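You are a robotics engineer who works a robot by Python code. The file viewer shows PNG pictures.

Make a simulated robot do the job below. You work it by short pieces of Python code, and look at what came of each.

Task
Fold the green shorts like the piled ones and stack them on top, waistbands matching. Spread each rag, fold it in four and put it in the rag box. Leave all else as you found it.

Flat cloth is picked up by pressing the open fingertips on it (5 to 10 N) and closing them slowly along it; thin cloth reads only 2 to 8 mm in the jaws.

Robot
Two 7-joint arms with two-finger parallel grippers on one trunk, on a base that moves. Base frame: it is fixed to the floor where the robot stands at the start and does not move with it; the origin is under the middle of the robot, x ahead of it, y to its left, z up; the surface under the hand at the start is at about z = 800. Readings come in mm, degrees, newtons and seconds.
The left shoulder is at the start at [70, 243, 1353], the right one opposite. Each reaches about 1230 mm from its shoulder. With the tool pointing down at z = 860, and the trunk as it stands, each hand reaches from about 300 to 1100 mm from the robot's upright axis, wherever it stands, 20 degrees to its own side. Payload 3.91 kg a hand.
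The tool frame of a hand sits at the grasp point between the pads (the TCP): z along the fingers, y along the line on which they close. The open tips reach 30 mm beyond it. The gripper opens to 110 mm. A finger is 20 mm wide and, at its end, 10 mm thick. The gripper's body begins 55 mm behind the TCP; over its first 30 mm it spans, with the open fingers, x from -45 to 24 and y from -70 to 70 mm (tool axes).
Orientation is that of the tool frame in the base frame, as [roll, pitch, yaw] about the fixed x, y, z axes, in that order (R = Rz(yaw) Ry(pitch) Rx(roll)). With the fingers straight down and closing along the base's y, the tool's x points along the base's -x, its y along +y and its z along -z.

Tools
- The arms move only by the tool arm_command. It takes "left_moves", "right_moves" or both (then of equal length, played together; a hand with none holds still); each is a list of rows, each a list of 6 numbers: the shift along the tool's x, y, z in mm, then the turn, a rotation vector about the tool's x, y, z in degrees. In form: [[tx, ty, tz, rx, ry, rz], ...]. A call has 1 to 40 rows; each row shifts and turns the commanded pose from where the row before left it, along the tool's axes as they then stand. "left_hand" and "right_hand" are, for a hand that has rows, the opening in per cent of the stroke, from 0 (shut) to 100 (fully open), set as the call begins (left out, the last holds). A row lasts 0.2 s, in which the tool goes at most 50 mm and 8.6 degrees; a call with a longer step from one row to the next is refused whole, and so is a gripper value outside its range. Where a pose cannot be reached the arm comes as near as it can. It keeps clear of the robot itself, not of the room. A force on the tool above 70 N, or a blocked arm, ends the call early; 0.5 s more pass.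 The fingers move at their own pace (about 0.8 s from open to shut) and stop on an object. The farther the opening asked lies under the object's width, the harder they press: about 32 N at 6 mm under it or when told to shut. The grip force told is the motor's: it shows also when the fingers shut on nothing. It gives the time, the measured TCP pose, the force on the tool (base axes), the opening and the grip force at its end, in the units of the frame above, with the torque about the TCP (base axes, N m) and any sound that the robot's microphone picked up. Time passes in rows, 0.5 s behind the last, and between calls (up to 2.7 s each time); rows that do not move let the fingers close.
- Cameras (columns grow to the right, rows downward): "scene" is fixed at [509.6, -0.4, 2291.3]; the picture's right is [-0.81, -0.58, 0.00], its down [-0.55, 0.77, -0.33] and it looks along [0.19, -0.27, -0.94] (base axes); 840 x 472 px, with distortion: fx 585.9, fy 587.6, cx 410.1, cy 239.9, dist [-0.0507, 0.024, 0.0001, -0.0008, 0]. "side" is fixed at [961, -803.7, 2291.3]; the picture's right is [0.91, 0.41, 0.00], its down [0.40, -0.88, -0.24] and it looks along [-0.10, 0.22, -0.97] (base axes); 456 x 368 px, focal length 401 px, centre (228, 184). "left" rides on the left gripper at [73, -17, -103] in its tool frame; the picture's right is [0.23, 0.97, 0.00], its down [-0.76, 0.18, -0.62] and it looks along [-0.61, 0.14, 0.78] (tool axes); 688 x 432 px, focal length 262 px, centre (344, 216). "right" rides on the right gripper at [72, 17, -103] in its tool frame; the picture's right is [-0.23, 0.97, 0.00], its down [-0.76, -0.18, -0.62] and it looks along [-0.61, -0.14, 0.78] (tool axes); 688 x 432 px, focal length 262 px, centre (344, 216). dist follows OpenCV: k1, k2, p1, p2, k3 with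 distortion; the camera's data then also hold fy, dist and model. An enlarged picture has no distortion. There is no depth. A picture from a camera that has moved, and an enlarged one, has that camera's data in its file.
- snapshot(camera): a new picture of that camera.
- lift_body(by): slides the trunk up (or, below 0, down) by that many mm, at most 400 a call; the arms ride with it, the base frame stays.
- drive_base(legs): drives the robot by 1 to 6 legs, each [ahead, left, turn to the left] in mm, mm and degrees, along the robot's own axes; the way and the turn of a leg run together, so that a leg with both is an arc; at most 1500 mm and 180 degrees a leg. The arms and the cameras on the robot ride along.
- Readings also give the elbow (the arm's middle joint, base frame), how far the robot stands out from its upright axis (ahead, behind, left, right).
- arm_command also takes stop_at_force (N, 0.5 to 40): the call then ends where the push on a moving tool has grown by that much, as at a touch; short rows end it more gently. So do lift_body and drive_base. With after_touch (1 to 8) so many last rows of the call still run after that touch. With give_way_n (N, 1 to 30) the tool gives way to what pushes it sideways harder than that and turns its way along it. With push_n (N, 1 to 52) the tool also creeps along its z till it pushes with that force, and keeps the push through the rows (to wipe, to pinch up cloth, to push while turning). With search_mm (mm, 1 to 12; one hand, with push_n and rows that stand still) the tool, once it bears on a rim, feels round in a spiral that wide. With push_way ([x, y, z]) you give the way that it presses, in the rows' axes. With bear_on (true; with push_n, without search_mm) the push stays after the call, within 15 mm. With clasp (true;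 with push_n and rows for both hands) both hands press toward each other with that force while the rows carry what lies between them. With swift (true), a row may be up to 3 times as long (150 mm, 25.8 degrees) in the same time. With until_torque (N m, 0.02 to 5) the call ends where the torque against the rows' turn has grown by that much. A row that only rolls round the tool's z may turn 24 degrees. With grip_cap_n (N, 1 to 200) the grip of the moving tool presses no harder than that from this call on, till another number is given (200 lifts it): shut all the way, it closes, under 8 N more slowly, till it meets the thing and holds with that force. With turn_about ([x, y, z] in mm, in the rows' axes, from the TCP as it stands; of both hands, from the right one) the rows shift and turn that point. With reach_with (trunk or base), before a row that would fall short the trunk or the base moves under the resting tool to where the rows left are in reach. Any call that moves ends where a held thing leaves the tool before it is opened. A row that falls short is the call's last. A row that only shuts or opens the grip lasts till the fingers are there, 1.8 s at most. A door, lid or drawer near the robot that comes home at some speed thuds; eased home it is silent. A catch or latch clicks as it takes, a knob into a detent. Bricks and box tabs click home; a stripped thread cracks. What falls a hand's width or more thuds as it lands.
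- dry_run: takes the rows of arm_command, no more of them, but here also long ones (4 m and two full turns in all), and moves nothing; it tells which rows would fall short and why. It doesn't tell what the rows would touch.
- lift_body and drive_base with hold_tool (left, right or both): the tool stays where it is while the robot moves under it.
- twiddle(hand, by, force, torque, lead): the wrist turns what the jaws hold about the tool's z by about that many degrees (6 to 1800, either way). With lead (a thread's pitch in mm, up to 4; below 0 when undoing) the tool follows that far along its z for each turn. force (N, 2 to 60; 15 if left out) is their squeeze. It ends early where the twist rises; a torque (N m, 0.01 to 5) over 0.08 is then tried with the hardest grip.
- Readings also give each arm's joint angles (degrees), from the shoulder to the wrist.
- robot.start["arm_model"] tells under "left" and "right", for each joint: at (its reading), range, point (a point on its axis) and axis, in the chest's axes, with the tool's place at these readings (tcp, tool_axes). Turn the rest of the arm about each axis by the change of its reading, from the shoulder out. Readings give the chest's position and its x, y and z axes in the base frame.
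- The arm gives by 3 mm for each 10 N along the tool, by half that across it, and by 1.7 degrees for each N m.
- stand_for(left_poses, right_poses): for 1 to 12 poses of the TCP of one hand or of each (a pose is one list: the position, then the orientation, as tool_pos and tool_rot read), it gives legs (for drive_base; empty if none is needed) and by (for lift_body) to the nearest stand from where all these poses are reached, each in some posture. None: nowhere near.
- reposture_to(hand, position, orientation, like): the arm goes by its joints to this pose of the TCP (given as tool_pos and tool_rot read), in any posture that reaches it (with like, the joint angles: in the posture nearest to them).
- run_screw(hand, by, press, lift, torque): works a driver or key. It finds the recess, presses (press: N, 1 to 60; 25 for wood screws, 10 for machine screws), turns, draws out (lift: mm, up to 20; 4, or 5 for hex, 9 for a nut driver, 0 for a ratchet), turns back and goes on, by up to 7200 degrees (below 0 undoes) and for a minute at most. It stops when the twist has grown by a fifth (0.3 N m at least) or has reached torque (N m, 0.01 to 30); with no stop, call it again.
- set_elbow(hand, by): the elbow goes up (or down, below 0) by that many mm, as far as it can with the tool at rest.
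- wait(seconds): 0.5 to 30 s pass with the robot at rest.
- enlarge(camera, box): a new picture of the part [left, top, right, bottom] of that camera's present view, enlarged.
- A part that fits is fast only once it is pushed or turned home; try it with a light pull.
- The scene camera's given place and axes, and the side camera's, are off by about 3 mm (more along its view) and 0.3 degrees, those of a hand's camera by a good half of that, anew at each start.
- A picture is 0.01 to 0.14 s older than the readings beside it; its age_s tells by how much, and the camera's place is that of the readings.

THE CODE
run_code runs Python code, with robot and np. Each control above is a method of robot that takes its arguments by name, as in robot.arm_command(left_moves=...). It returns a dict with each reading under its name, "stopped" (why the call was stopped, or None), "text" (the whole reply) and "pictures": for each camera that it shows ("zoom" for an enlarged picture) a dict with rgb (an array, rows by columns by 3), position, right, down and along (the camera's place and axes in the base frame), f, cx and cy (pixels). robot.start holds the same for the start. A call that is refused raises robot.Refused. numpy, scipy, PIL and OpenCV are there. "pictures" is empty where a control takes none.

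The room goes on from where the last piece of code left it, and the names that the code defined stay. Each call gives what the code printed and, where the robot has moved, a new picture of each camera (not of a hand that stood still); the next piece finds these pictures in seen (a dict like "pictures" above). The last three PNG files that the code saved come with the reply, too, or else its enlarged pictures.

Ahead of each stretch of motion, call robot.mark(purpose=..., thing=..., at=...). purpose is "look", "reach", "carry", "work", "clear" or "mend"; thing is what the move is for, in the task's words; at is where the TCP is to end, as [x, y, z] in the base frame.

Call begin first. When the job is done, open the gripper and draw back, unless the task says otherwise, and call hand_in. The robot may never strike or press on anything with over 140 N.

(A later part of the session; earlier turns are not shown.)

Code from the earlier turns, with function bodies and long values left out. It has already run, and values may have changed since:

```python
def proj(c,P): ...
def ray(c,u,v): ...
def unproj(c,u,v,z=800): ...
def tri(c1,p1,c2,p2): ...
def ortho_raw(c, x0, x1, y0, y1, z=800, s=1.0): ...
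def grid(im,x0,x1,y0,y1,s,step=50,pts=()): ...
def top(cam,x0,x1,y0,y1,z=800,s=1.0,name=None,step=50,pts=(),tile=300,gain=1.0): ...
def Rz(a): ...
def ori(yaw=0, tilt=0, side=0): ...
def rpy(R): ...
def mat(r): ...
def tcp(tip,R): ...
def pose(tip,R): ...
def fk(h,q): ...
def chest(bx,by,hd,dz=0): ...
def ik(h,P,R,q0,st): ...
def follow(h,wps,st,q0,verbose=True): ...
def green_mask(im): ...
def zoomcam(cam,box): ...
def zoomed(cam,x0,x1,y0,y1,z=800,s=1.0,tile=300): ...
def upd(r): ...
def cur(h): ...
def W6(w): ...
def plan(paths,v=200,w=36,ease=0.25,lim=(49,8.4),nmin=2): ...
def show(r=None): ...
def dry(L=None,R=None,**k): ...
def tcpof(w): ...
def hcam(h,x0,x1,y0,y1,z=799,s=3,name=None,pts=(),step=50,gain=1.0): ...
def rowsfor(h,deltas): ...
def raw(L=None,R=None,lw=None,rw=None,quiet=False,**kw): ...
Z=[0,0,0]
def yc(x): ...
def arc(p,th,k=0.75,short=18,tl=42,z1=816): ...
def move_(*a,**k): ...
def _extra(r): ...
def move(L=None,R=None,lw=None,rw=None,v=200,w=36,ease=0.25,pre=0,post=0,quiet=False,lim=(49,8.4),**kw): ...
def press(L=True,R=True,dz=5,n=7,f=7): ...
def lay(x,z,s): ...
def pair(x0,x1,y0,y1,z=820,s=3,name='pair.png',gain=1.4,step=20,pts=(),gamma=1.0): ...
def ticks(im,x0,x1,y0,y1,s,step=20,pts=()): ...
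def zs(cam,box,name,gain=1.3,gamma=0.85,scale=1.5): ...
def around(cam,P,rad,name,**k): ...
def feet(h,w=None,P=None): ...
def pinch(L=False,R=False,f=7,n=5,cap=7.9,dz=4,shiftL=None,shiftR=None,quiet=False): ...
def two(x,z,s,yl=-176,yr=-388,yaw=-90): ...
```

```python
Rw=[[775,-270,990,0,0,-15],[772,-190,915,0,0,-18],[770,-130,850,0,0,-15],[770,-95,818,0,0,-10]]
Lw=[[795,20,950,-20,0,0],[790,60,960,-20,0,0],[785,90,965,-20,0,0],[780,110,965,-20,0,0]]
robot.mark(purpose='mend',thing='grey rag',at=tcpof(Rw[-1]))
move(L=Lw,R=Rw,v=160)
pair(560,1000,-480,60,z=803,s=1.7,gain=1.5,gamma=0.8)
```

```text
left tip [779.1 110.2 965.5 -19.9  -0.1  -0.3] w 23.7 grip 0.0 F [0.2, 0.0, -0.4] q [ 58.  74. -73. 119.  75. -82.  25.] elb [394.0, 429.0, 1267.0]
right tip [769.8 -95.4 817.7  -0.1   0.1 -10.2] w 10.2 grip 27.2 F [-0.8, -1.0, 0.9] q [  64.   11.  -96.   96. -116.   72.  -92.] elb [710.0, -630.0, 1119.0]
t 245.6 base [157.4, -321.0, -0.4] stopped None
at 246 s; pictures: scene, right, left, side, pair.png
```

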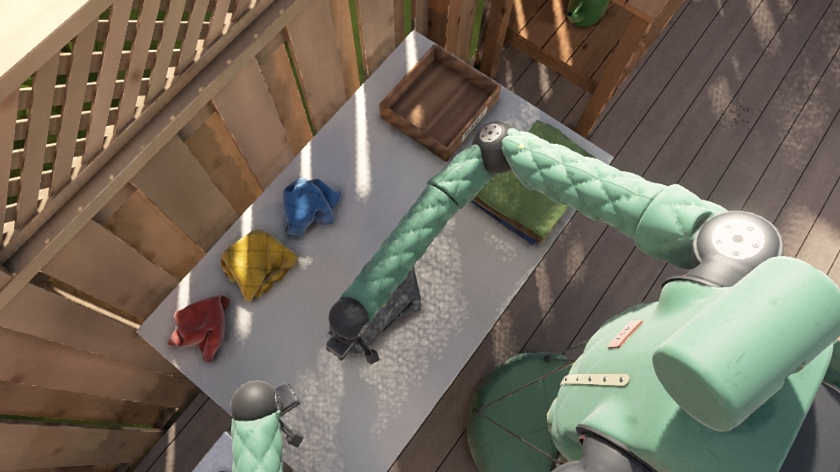

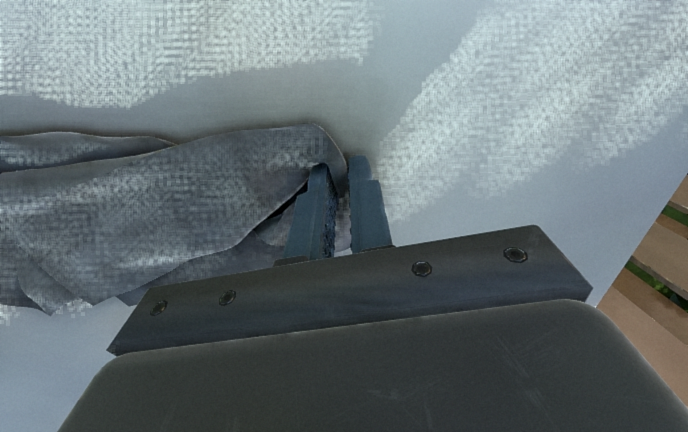

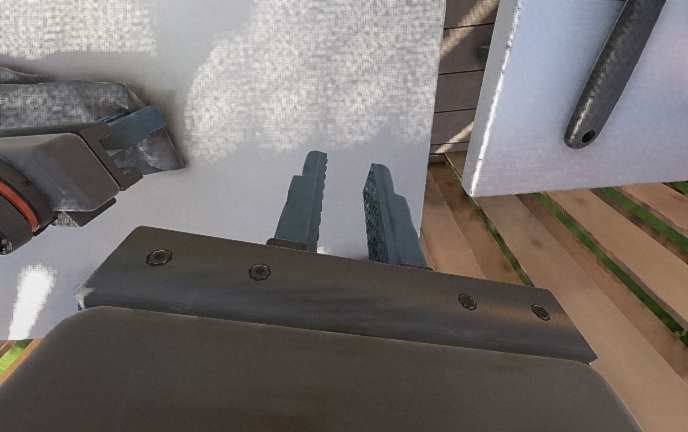

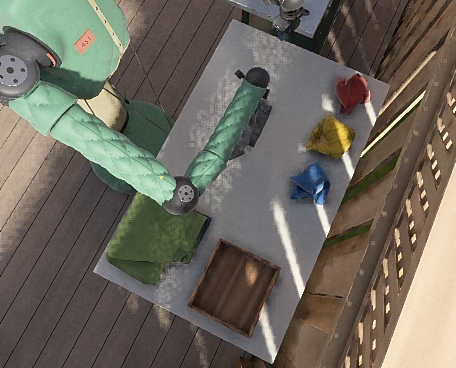

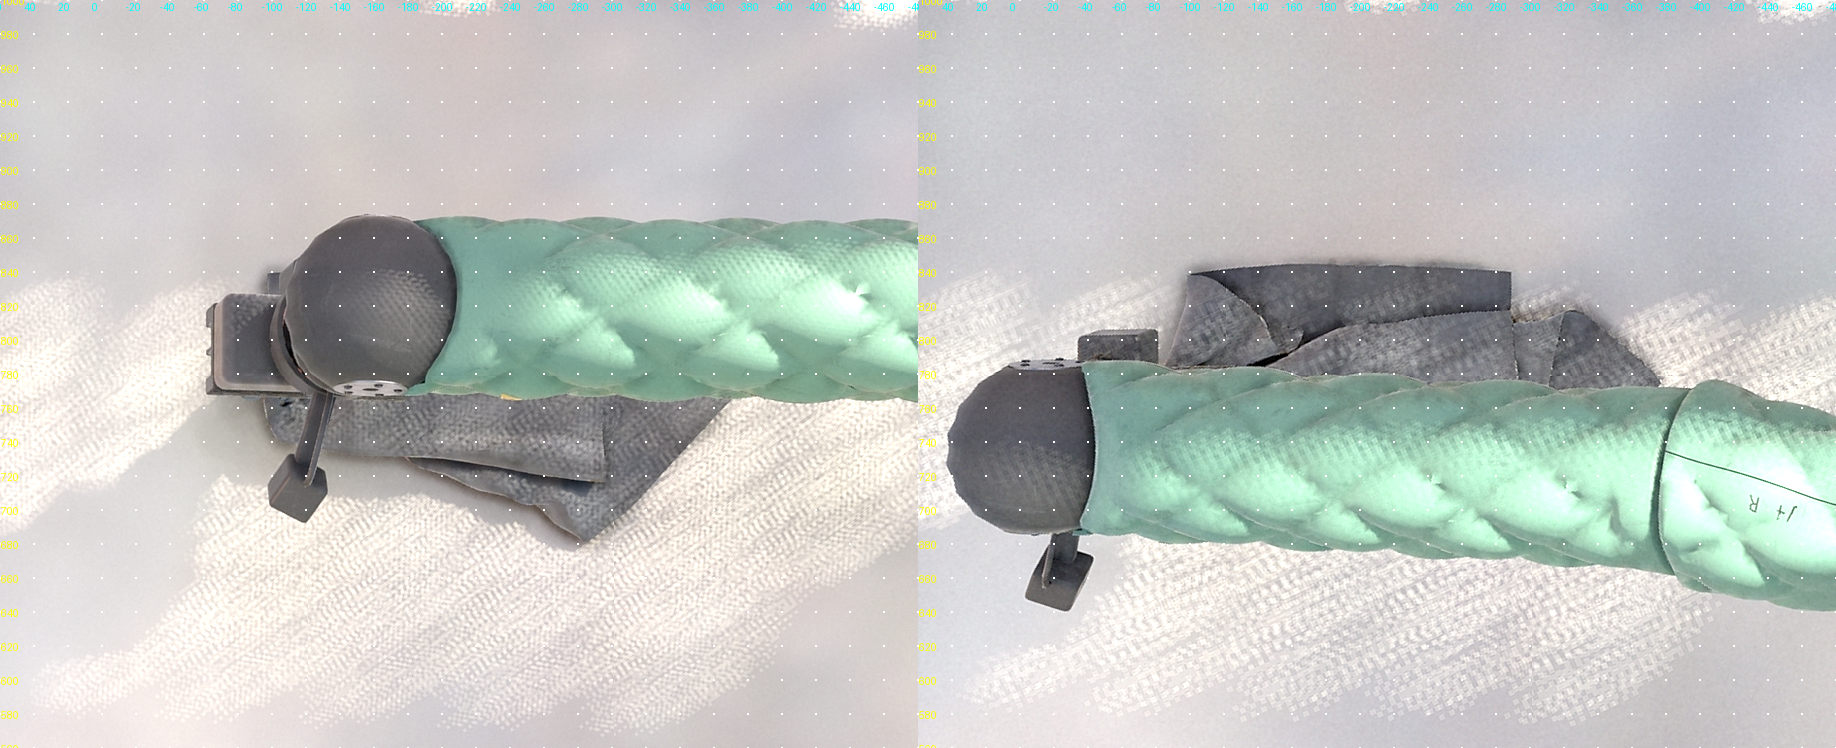

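```python
Rw=[[770,-92,822,0,0,-8],[770,-100,880,0,0,-5],[770,-300,940,0,0,0],[780,-470,950,0,0,0]]
robot.mark(purpose='clear',thing='grey rag',at=tcpof(Rw[-1]))
move(R=Rw,rw=44,pre=3,v=220,grip_cap_n=30)
pair(620,920,-420,-40,z=805,s=2.2,gain=1.6,gamma=0.8)
```

```text
left tip [779.5 109.9 965.  -19.9  -0.1  -0.3] w 23.7 grip 0.0 F [0.2, 0.0, -0.6] q [ 58.  74. -73. 119.  75. -82.  25.] elb [394.0, 429.0, 1267.0]
right tip [ 779.7 -469.1  951.4    0.     0.     0.1] w 44.5 grip 0.1 F [-0.4, -0.7, 0.6] q [  75.   47.  -93.  121. -107.   83. -105.] elb [605.0, -937.0, 1248.0]
t 250.0 base [157.4, -321.0, -0.4] stopped None
at 250 s; pictures: scene, right, side, pair.png
```

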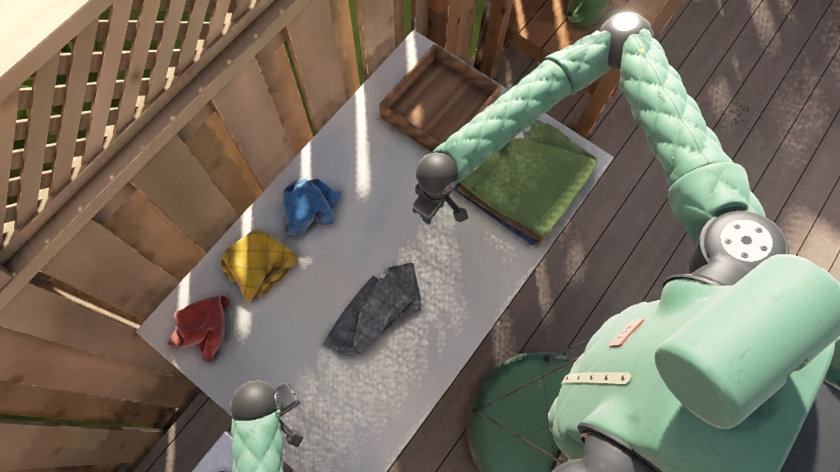

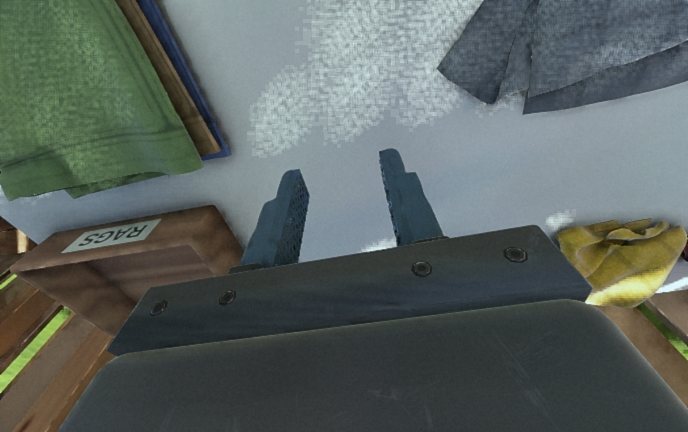

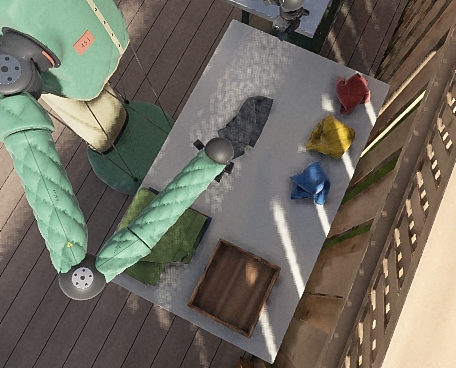

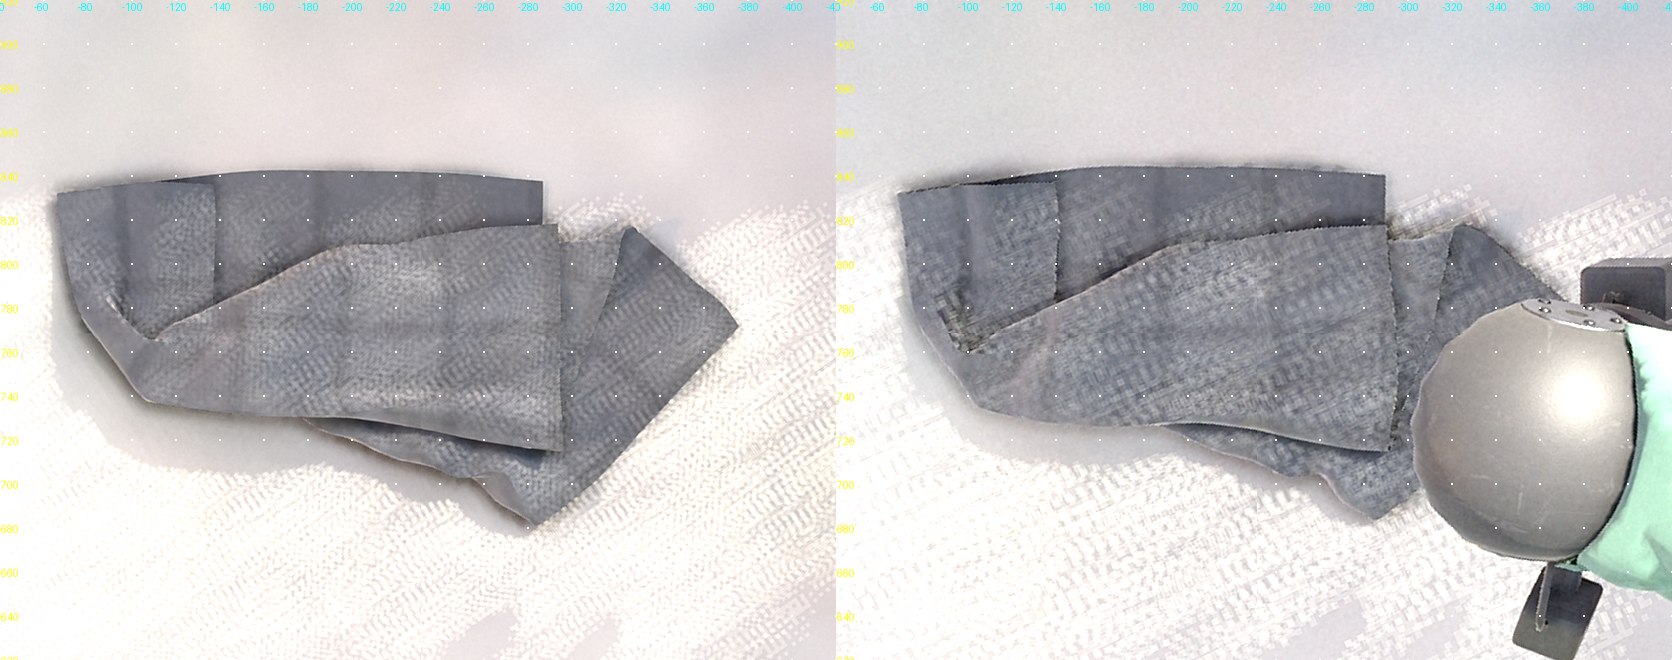

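```python
c=hcam('right',680,880,-420,-200,z=802,s=4,step=20,gain=1.6)
cr=zs('right',[420,0,640,140],'b.png',gain=1.8,gamma=0.8,scale=1.8)
print(dry(L=[[820,-100,900,0,0,0],[830,-200,880,0,0,0]],R=[[775,-400,900,-60,0,0],[772,-347,840,-90,0,0],[772,-347,809,-90,0,0]]))
```

```text
Traceback (most recent call last):
  File "code94", line 3, in <module>
    print(dry(L=[[820,-100,900,0,0,0],[830,-200,880,0,0,0]],R=[[775,-400,900,-60,0,0],[772,-347,840,-90,0,0],[772,-347,809,-90,0,0]]))
          ~~~^^^^^^^^^^^^^^^^^^^^^^^^^^^^^^^^^^^^^^^^^^^^^^^^^^^^^^^^^^^^^^^^^^^^^^^^^^^^^^^^^^^^^^^^^^^^^^^^^^^^^^^^^^^^^^^^^^^^^^^^
  File "code10", line 60, in dry
    rows,_=plan(paths,**k); N=len(next(iter(rows.values())))
           ~~~~^^^^^^^^^^^
  File "code10", line 40, in plan
    s=np.r_[0,np.cumsum(seg)]; F={h:PchipInterpolator(s,Q[h],axis=0) for h in hs}
                                    ~~~~~~~~~~~~~~~~~^^^^^^^^^^^^^^^
ValueError: The length of `y` along `axis`=0 doesn't match the length of `x`
at 250 s; pictures: h_right.png, b.png
```

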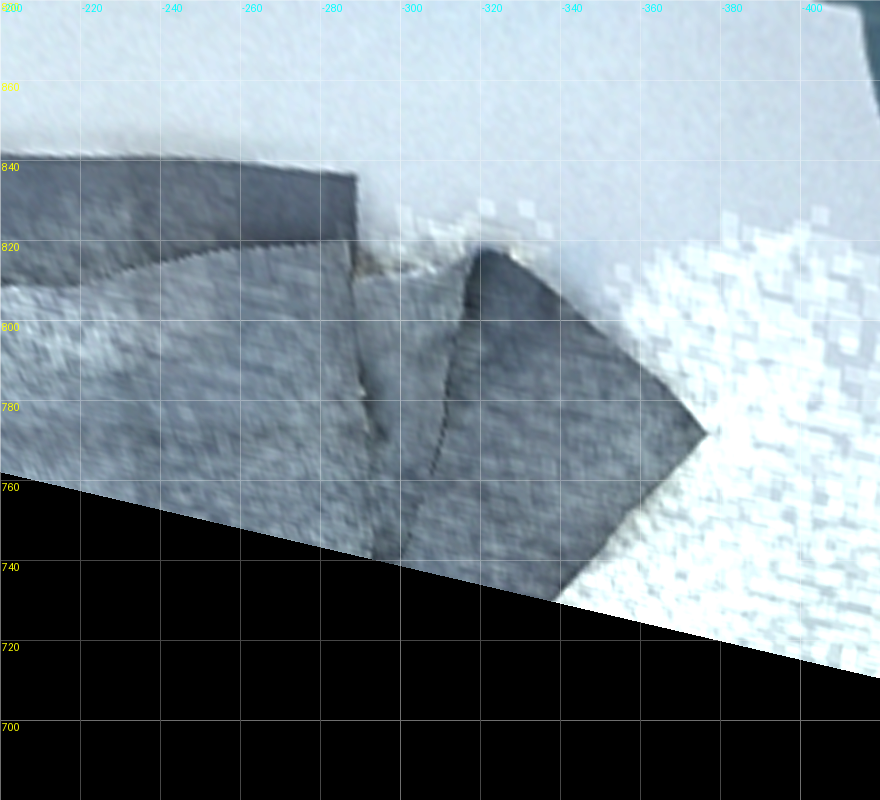

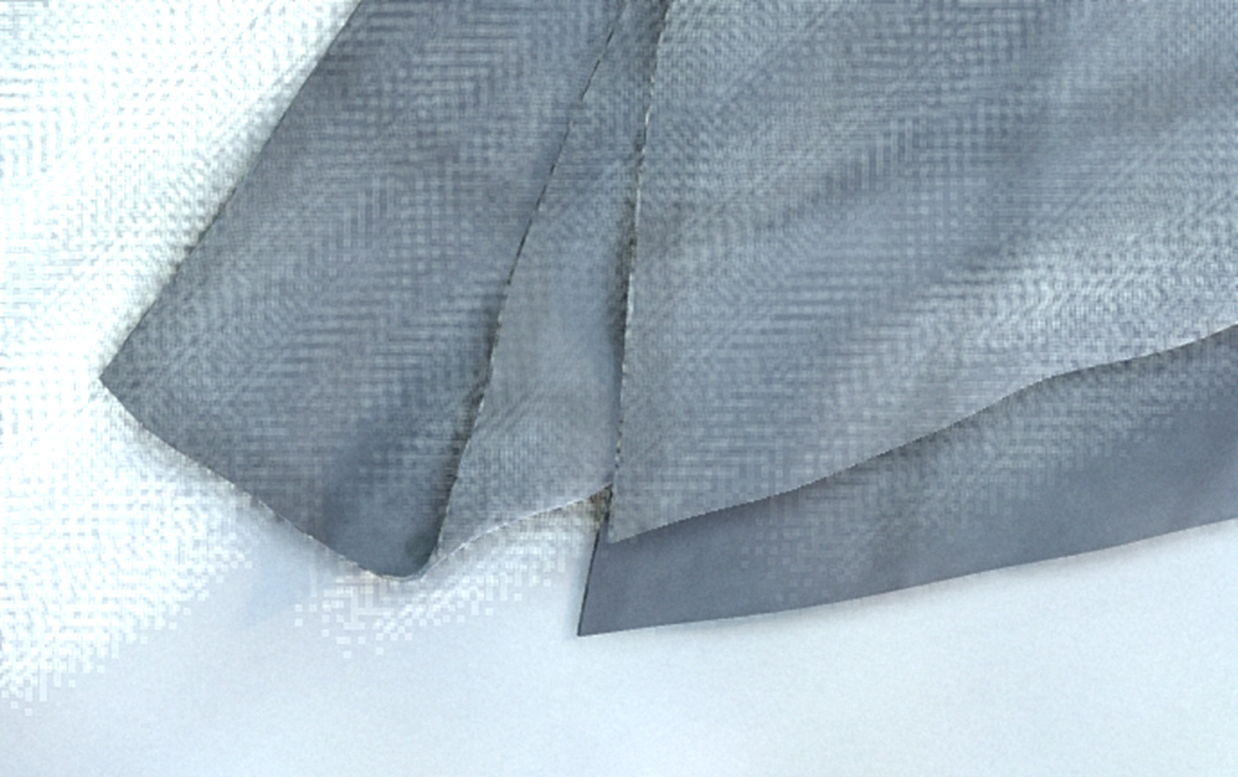

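```python
Rw=[[775,-400,890,-55,0,0],[772,-352,835,-88,0,0],[772,-348,810,-90,0,0]]
Lw=[[800,30,940,-10,0,0],[820,-30,915,-2,0,0],[825,-50,905,0,0,0]]
robot.mark(purpose='mend',thing='grey rag',at=tcpof(Rw[-1]))
move(L=Lw,R=Rw,lw=44,rw=44,v=200,w=40,quiet=True)
pinch(R=True)
raw(R=[Z,Z],rw=0,grip_cap_n=30)
```

```text
pressed [('right', np.float64(801.5), [-1.6, -1.8, 6.7])]
left tip [824.8 -50.4 905.3   0.1   0.1   0.1] w 43.5 grip 0.0 F [0.2, -0.2, -0.5] q [ 58.  56. -76. 114.  68. -85.  57.] elb [517.0, 347.0, 1185.0]
right tip [ 772.6 -347.8  801.5  -90.1    0.1    0.1] w 2.9 grip 12.4 F [-0.6, -0.3, 6.7] q [  58.   33.  -89.  109. -121.   83.  -12.] elb [629.0, -826.0, 1103.0]
t 258.4 base [157.4, -321.0, -0.4] stopped None
left tip [824.7 -50.4 905.5   0.1   0.1   0.1] w 43.5 grip 0.0 F [0.3, -0.1, -0.5] q [ 58.  56. -76. 114.  68. -85.  57.] elb [517.0, 347.0, 1185.0]
right tip [ 772.5 -347.8  801.5  -90.2    0.1    0.1] w 2.9 grip 12.1 F [0.1, -0.2, 5.7] q [  58.   33.  -89.  109. -121.   83.  -12.] elb [629.0, -826.0, 1103.0]
t 258.9 base [157.4, -321.0, -0.4] stopped None
at 259 s; pictures: scene, right, left, side
```

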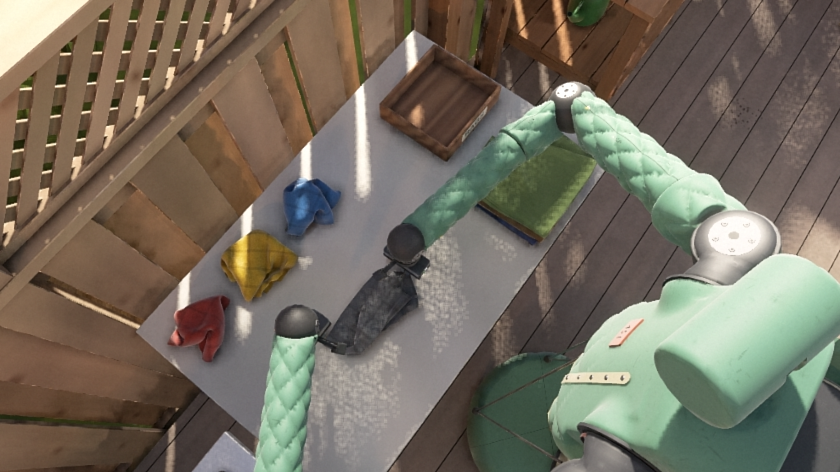

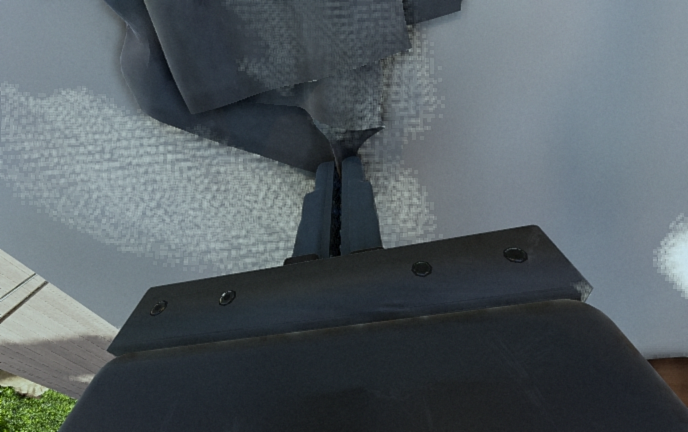

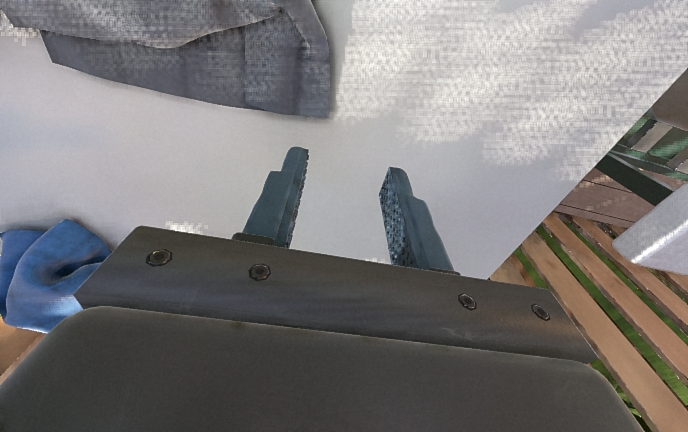

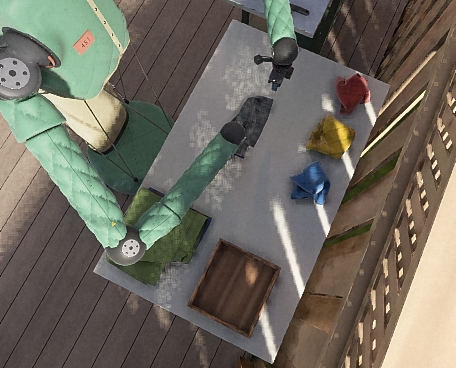

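```python
Rw=[[765,-348,830,-90,0,0],[720,-350,885,-100,0,0],[665,-355,910,-115,0,0]]
robot.mark(purpose='mend',thing='grey rag',at=tcpof(Rw[-1]))
move(R=Rw,v=150)
pair(580,920,-440,-20,z=805,s=2.0,gain=1.6,gamma=0.8)
```

```text
left tip [824.9 -50.3 905.4   0.1   0.1   0.1] w 43.5 grip 0.0 F [0.2, -0.4, -0.5] q [ 58.  56. -76. 114.  68. -85.  57.] elb [517.0, 347.0, 1185.0]
right tip [ 664.9 -356.   907.4 -114.5   -0.1   -0.5] w 2.9 grip 12.7 F [-0.9, -0.6, 0.2] q [  57.   36.  -84.  128. -121.   95.   23.] elb [610.0, -854.0, 1106.0]
t 260.7 base [157.4, -321.0, -0.4] stopped None
at 261 s; pictures: scene, right, side, pair.png
```

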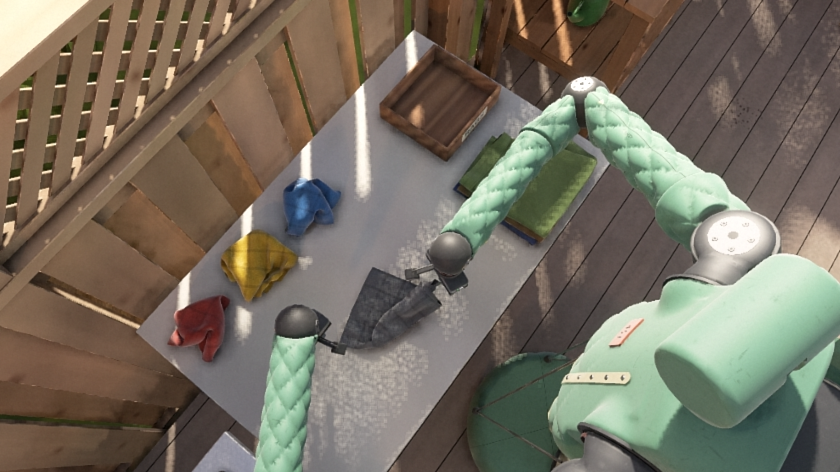

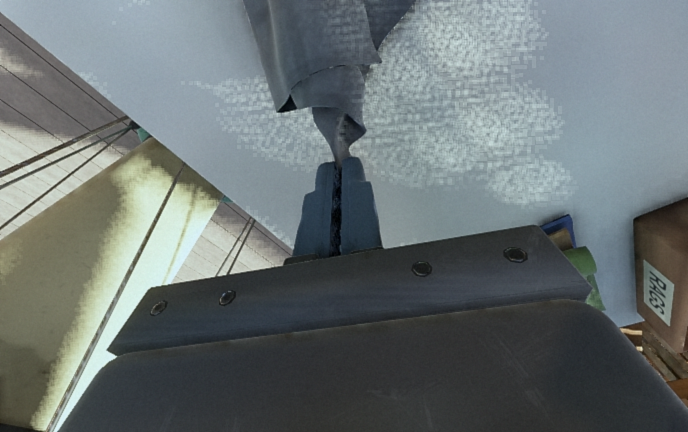

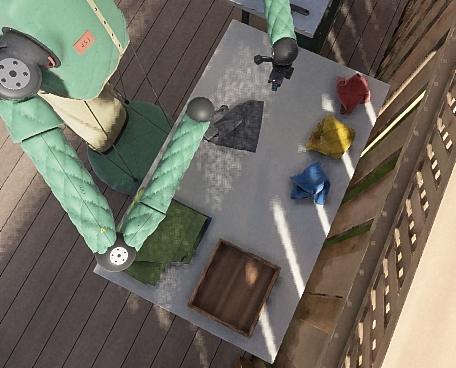

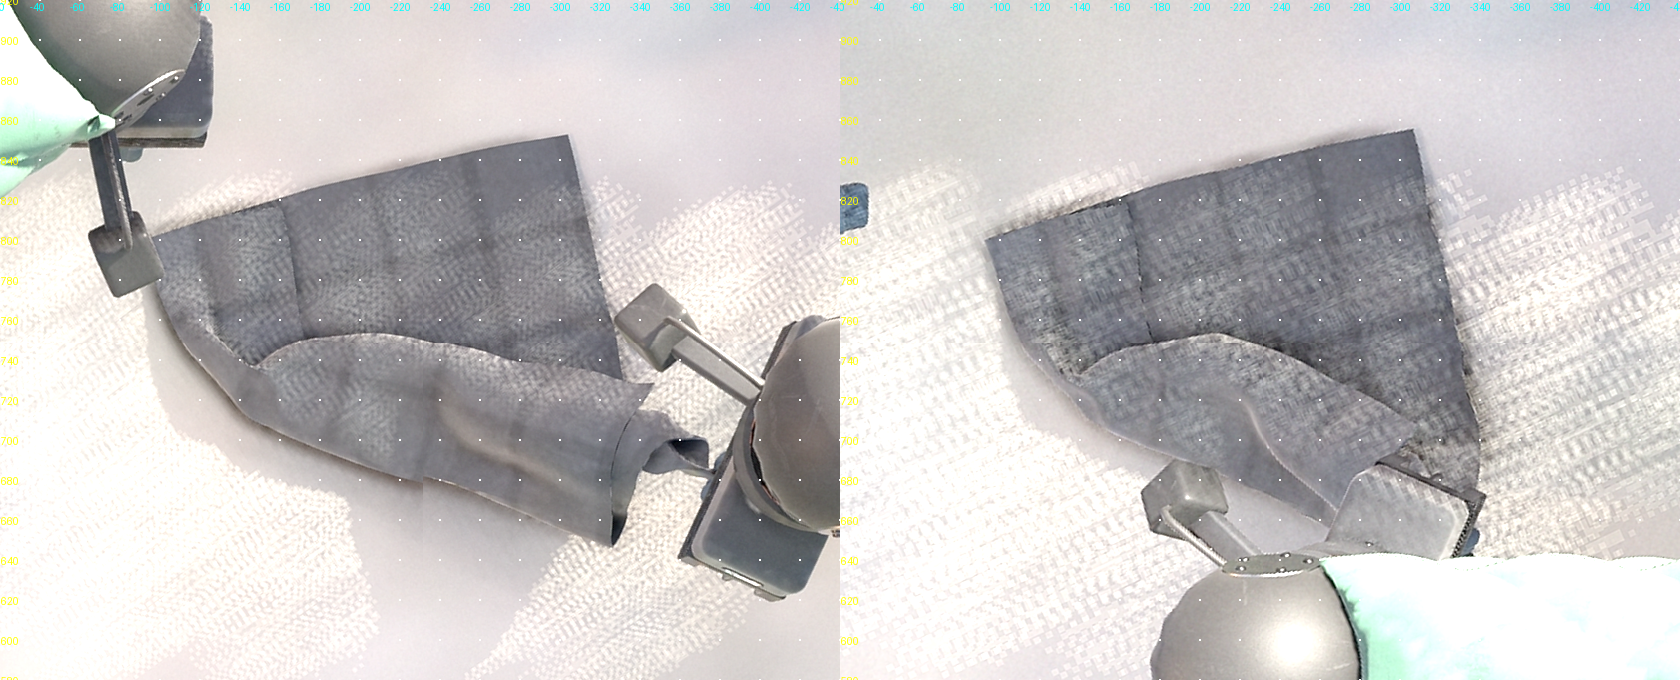

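```python
Lw=[[828,-200,880,-20,0,0],[830,-280,835,-32,0,0],[830,-290,810,-33,0,0]]
print(dry(L=Lw)['text'][:300] if isinstance(dry(L=Lw),dict) else dry(L=Lw))
```

```text
8 every row is in reach
8 every row is in reach
None
at 261 s; pictures: scene, side
```

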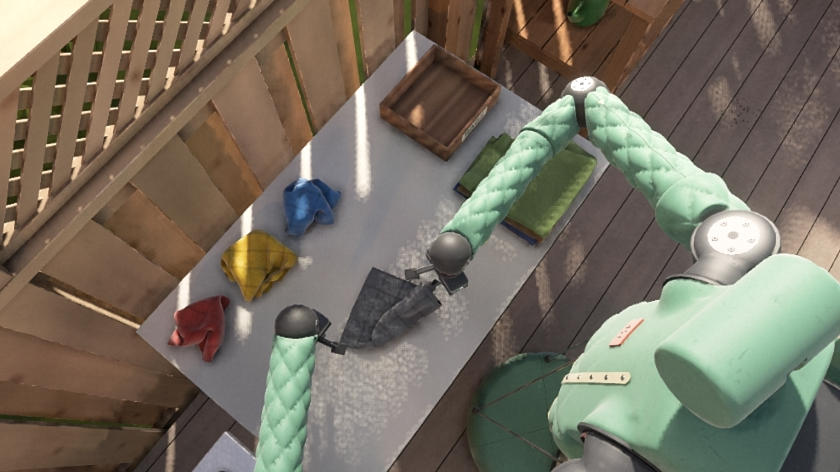

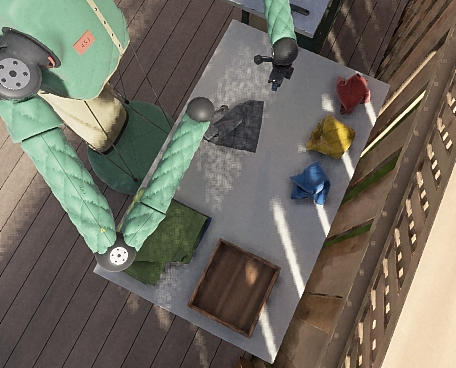

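```python
robot.mark(purpose='mend',thing='grey rag',at=tcpof(Lw[-1]))
move(L=Lw,v=200,w=40,quiet=True)
pinch(L=True,quiet=True)
raw(L=[Z,Z],lw=0,grip_cap_n=30)
```

```text
pressed [('left', np.float64(801.5), [0.9, 0.2, 6.1])]
left tip [ 830.5 -290.4  801.7  -33.     0.1    0.1] w 1.9 grip 31.9 F [-1.1, -0.4, 5.9] q [ 57.  31. -85. 102.  60. -84.  39.] elb [636.0, 169.0, 1098.0]
right tip [ 664.7 -357.   907.  -114.9   -0.2   -0.4] w 2.9 grip 12.3 F [-0.5, -0.7, 0.4] q [  57.   36.  -84.  128. -121.   95.   24.] elb [611.0, -853.0, 1106.0]
t 269.9 base [157.4, -321.0, -0.4] stopped None
at 270 s; pictures: scene, left, side
```

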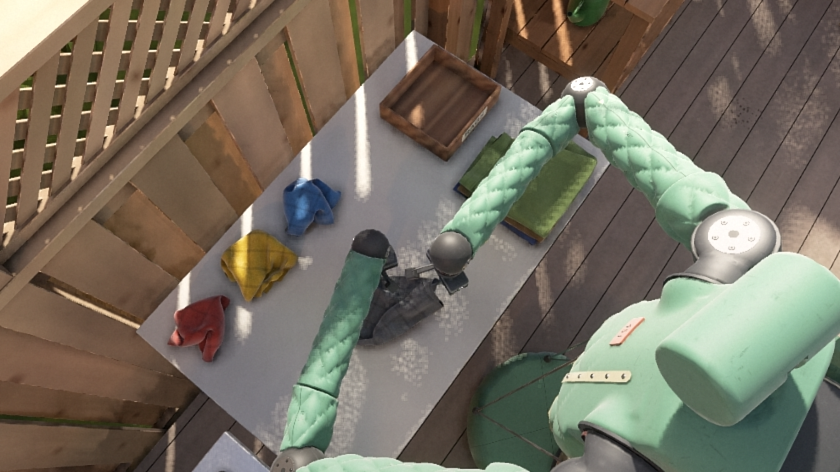

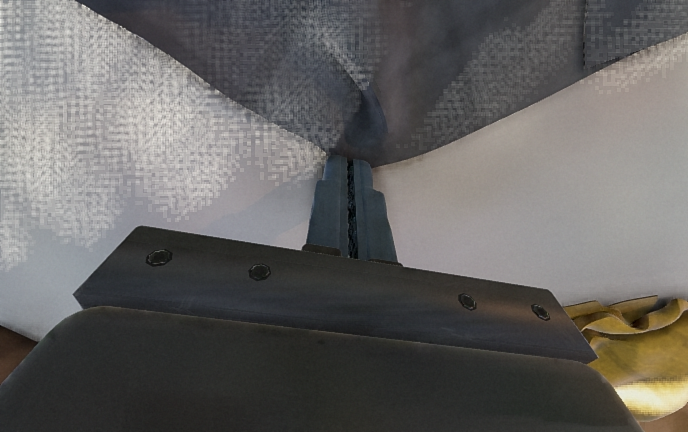

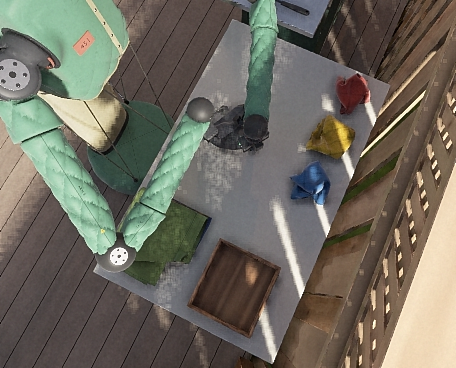

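```python
Lw=[[815,-280,850,-30,0,0],[780,-240,960,0,0,0],[720,-198,1070,32,0,0],[680,-187,1110,45,0,0]]
Rw=[[668,-357,925,-108,0,0],[680,-368,1010,-82,0,0],[680,-375,1080,-55,0,0],[680,-377,1110,-45,0,0]]
dry(L=Lw,R=Rw)
robot.mark(purpose='mend',thing='grey rag',at=tcpof(Lw[-1]))
move(L=Lw,R=Rw,v=170)
c1=around('scene',[[680,-187,1110],[680,-377,1110],[680,-140,820],[680,-420,820]],60,'a.png',gain=1.6,gamma=0.75)
c2=around('side',[[680,-187,1110],[680,-377,1110],[680,-140,820],[680,-420,820]],60,'b.png',gain=1.6,gamma=0.75)
```

```text
15 every row is in reach
OFF left [-1.7 -0.1 -3.7 -0.2 -0.3  0.3]
left tip [ 678.3 -187.1 1106.3   44.8   -0.3    0.3] w 1.6 grip 32.0 F [0.3, -0.1, -0.3] q [  69.   48.  -71.  137.   82. -102.  131.] elb [597.0, 297.0, 1228.0]
right tip [ 680.1 -376.3 1109.8  -44.9    0.2   -0. ] w 2.9 grip 12.1 F [-0.2, -0.8, 0.4] q [ 76.  38. -78. 133. -96. 100. -42.] elb [661.0, -872.0, 1254.0]
t 273.9 base [157.4, -321.0, -0.4] stopped None
at 275 s; pictures: scene, right, left, side, a.png, b.png
```

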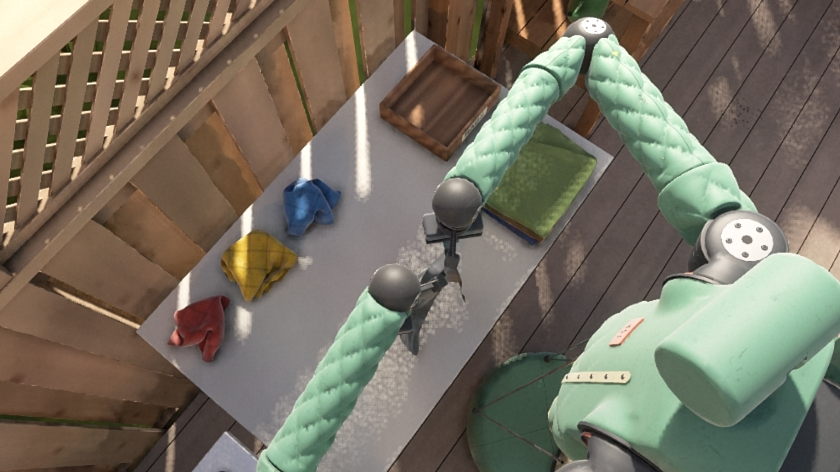

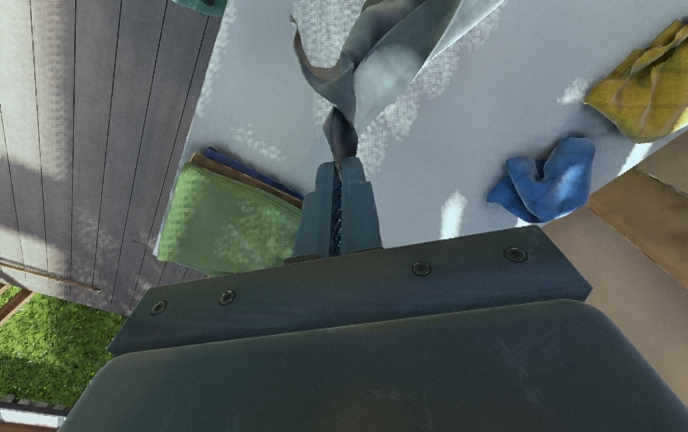

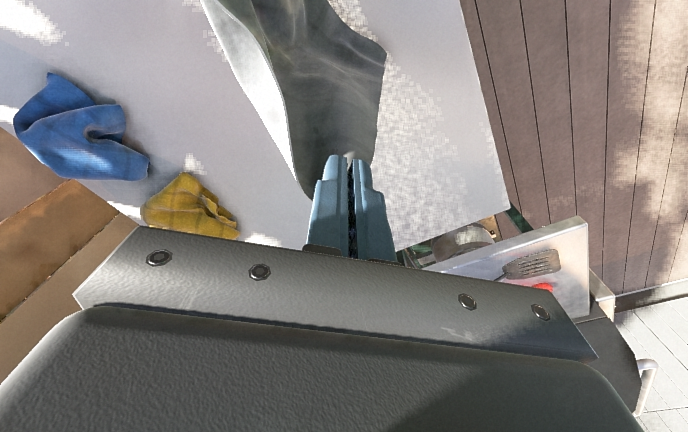

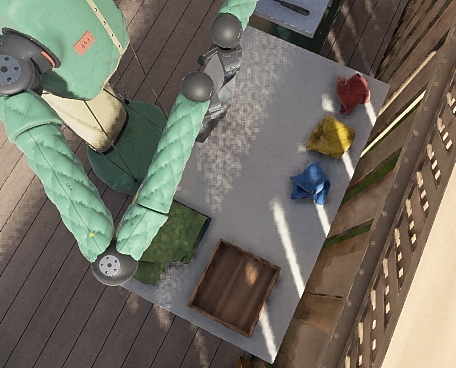

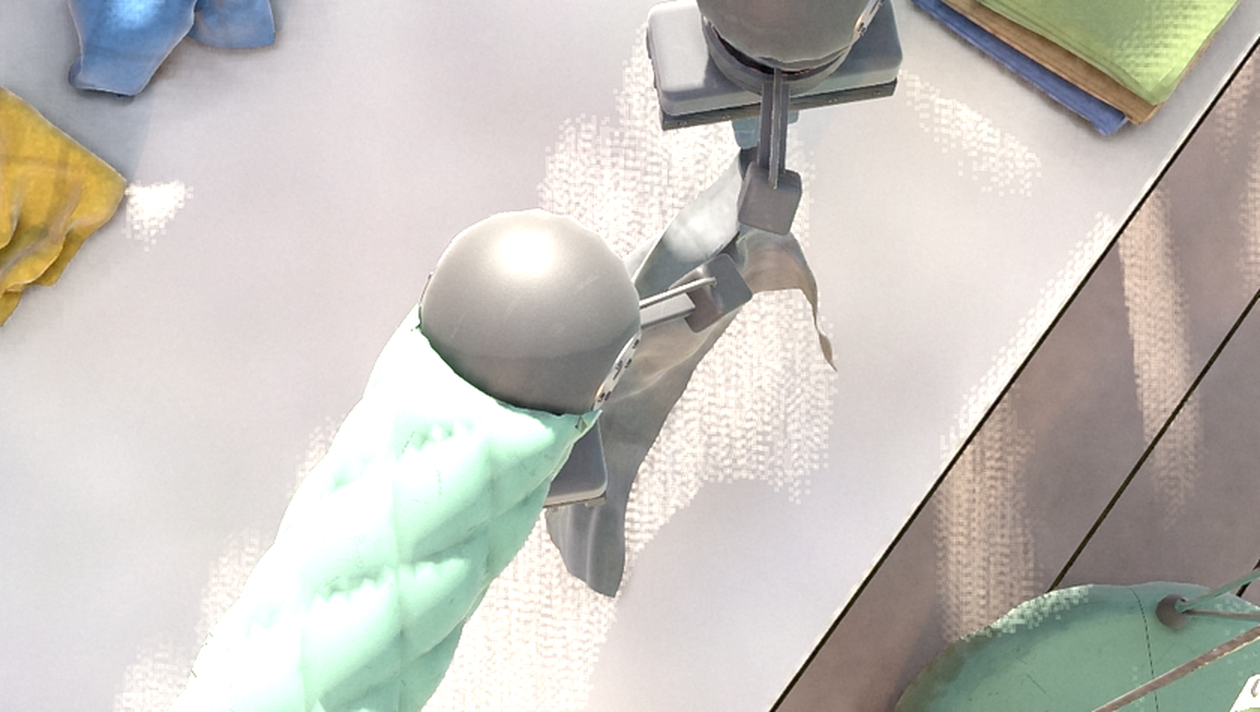

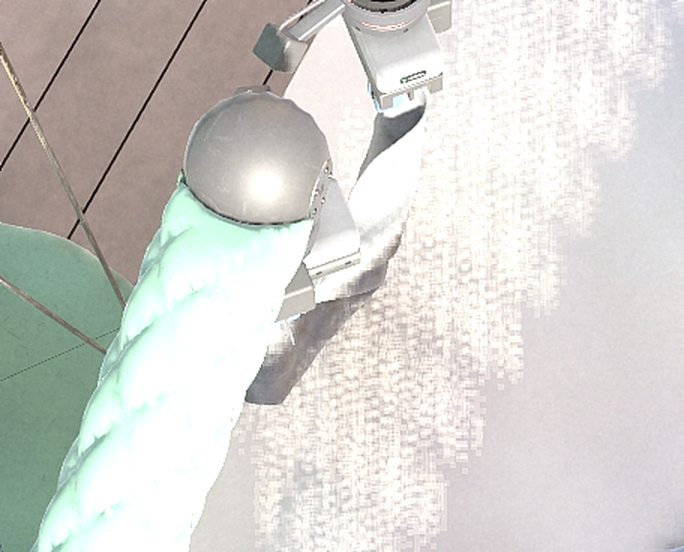

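```python
cr=zs('right',[260,0,520,180],'a.png',gain=1.6,gamma=0.8,scale=1.4)
cl=zs('left',[180,0,440,210],'b.png',gain=1.6,gamma=0.8,scale=1.4)
```

```text
at 278 s; pictures: a.png, b.png
```

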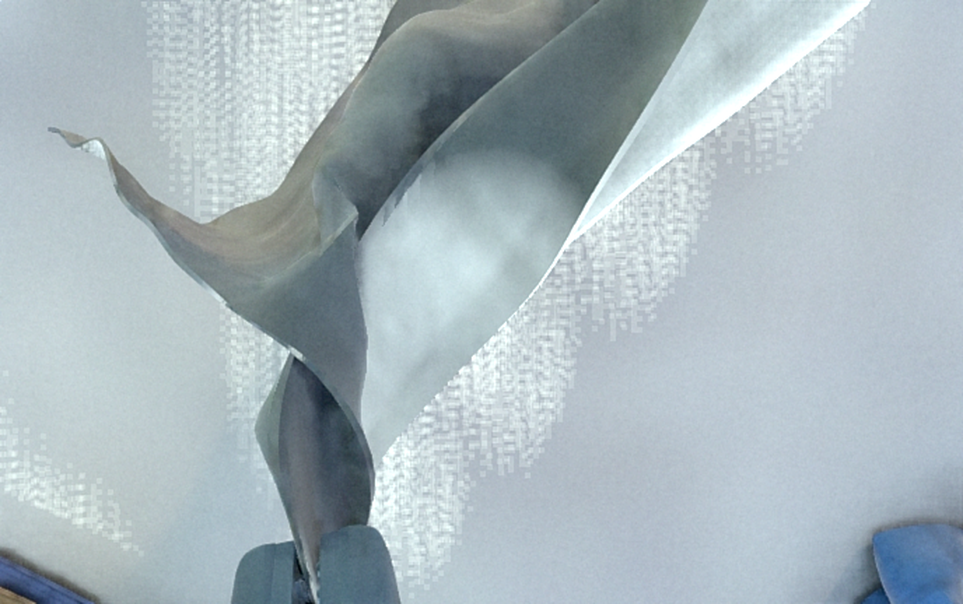

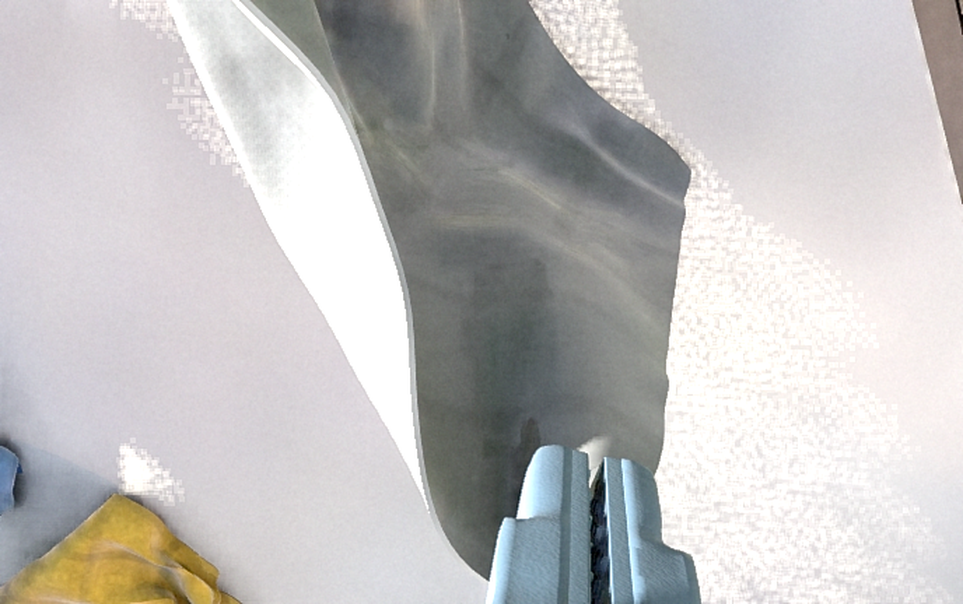

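```python
def lr(x,z,yl=-181,yr=-381,al=45,ar=-45): return [x,yl,z,al,0,0],[x,yr,z,ar,0,0]
pts=[lr(685,1065,-185,-379),lr(735,1020,-183,-380),lr(810,945),lr(880,865),lr(925,825),lr(940,812)]
Lw=[p[0] for p in pts]; Rw=[p[1] for p in pts]
dry(L=Lw,R=Rw)
robot.mark(purpose='work',thing='grey rag',at=tcpof(Lw[-1]))
move(L=Lw,R=Rw,v=150)
pair(580,1020,-480,-80,z=803,s=1.9,gain=1.5,gamma=0.8)
```

```text
12 every row is in reach
left tip [ 938.8 -179.9  811.5   45.3    0.2   -0.3] w 1.6 grip 32.4 F [0.0, -0.2, 0.0] q [ 59.  36. -80.  92.  64. -82. 101.] elb [625.0, 208.0, 1124.0]
right tip [ 940.3 -381.   812.6  -44.9   -0.1   -0.1] w 2.9 grip 12.4 F [-0.6, -0.8, 0.4] q [  64.   29.  -87.   90. -114.   80.  -73.] elb [667.0, -796.0, 1142.0]
t 284.8 base [157.4, -321.0, -0.4] stopped None
at 286 s; pictures: scene, right, left, side, pair.png
```

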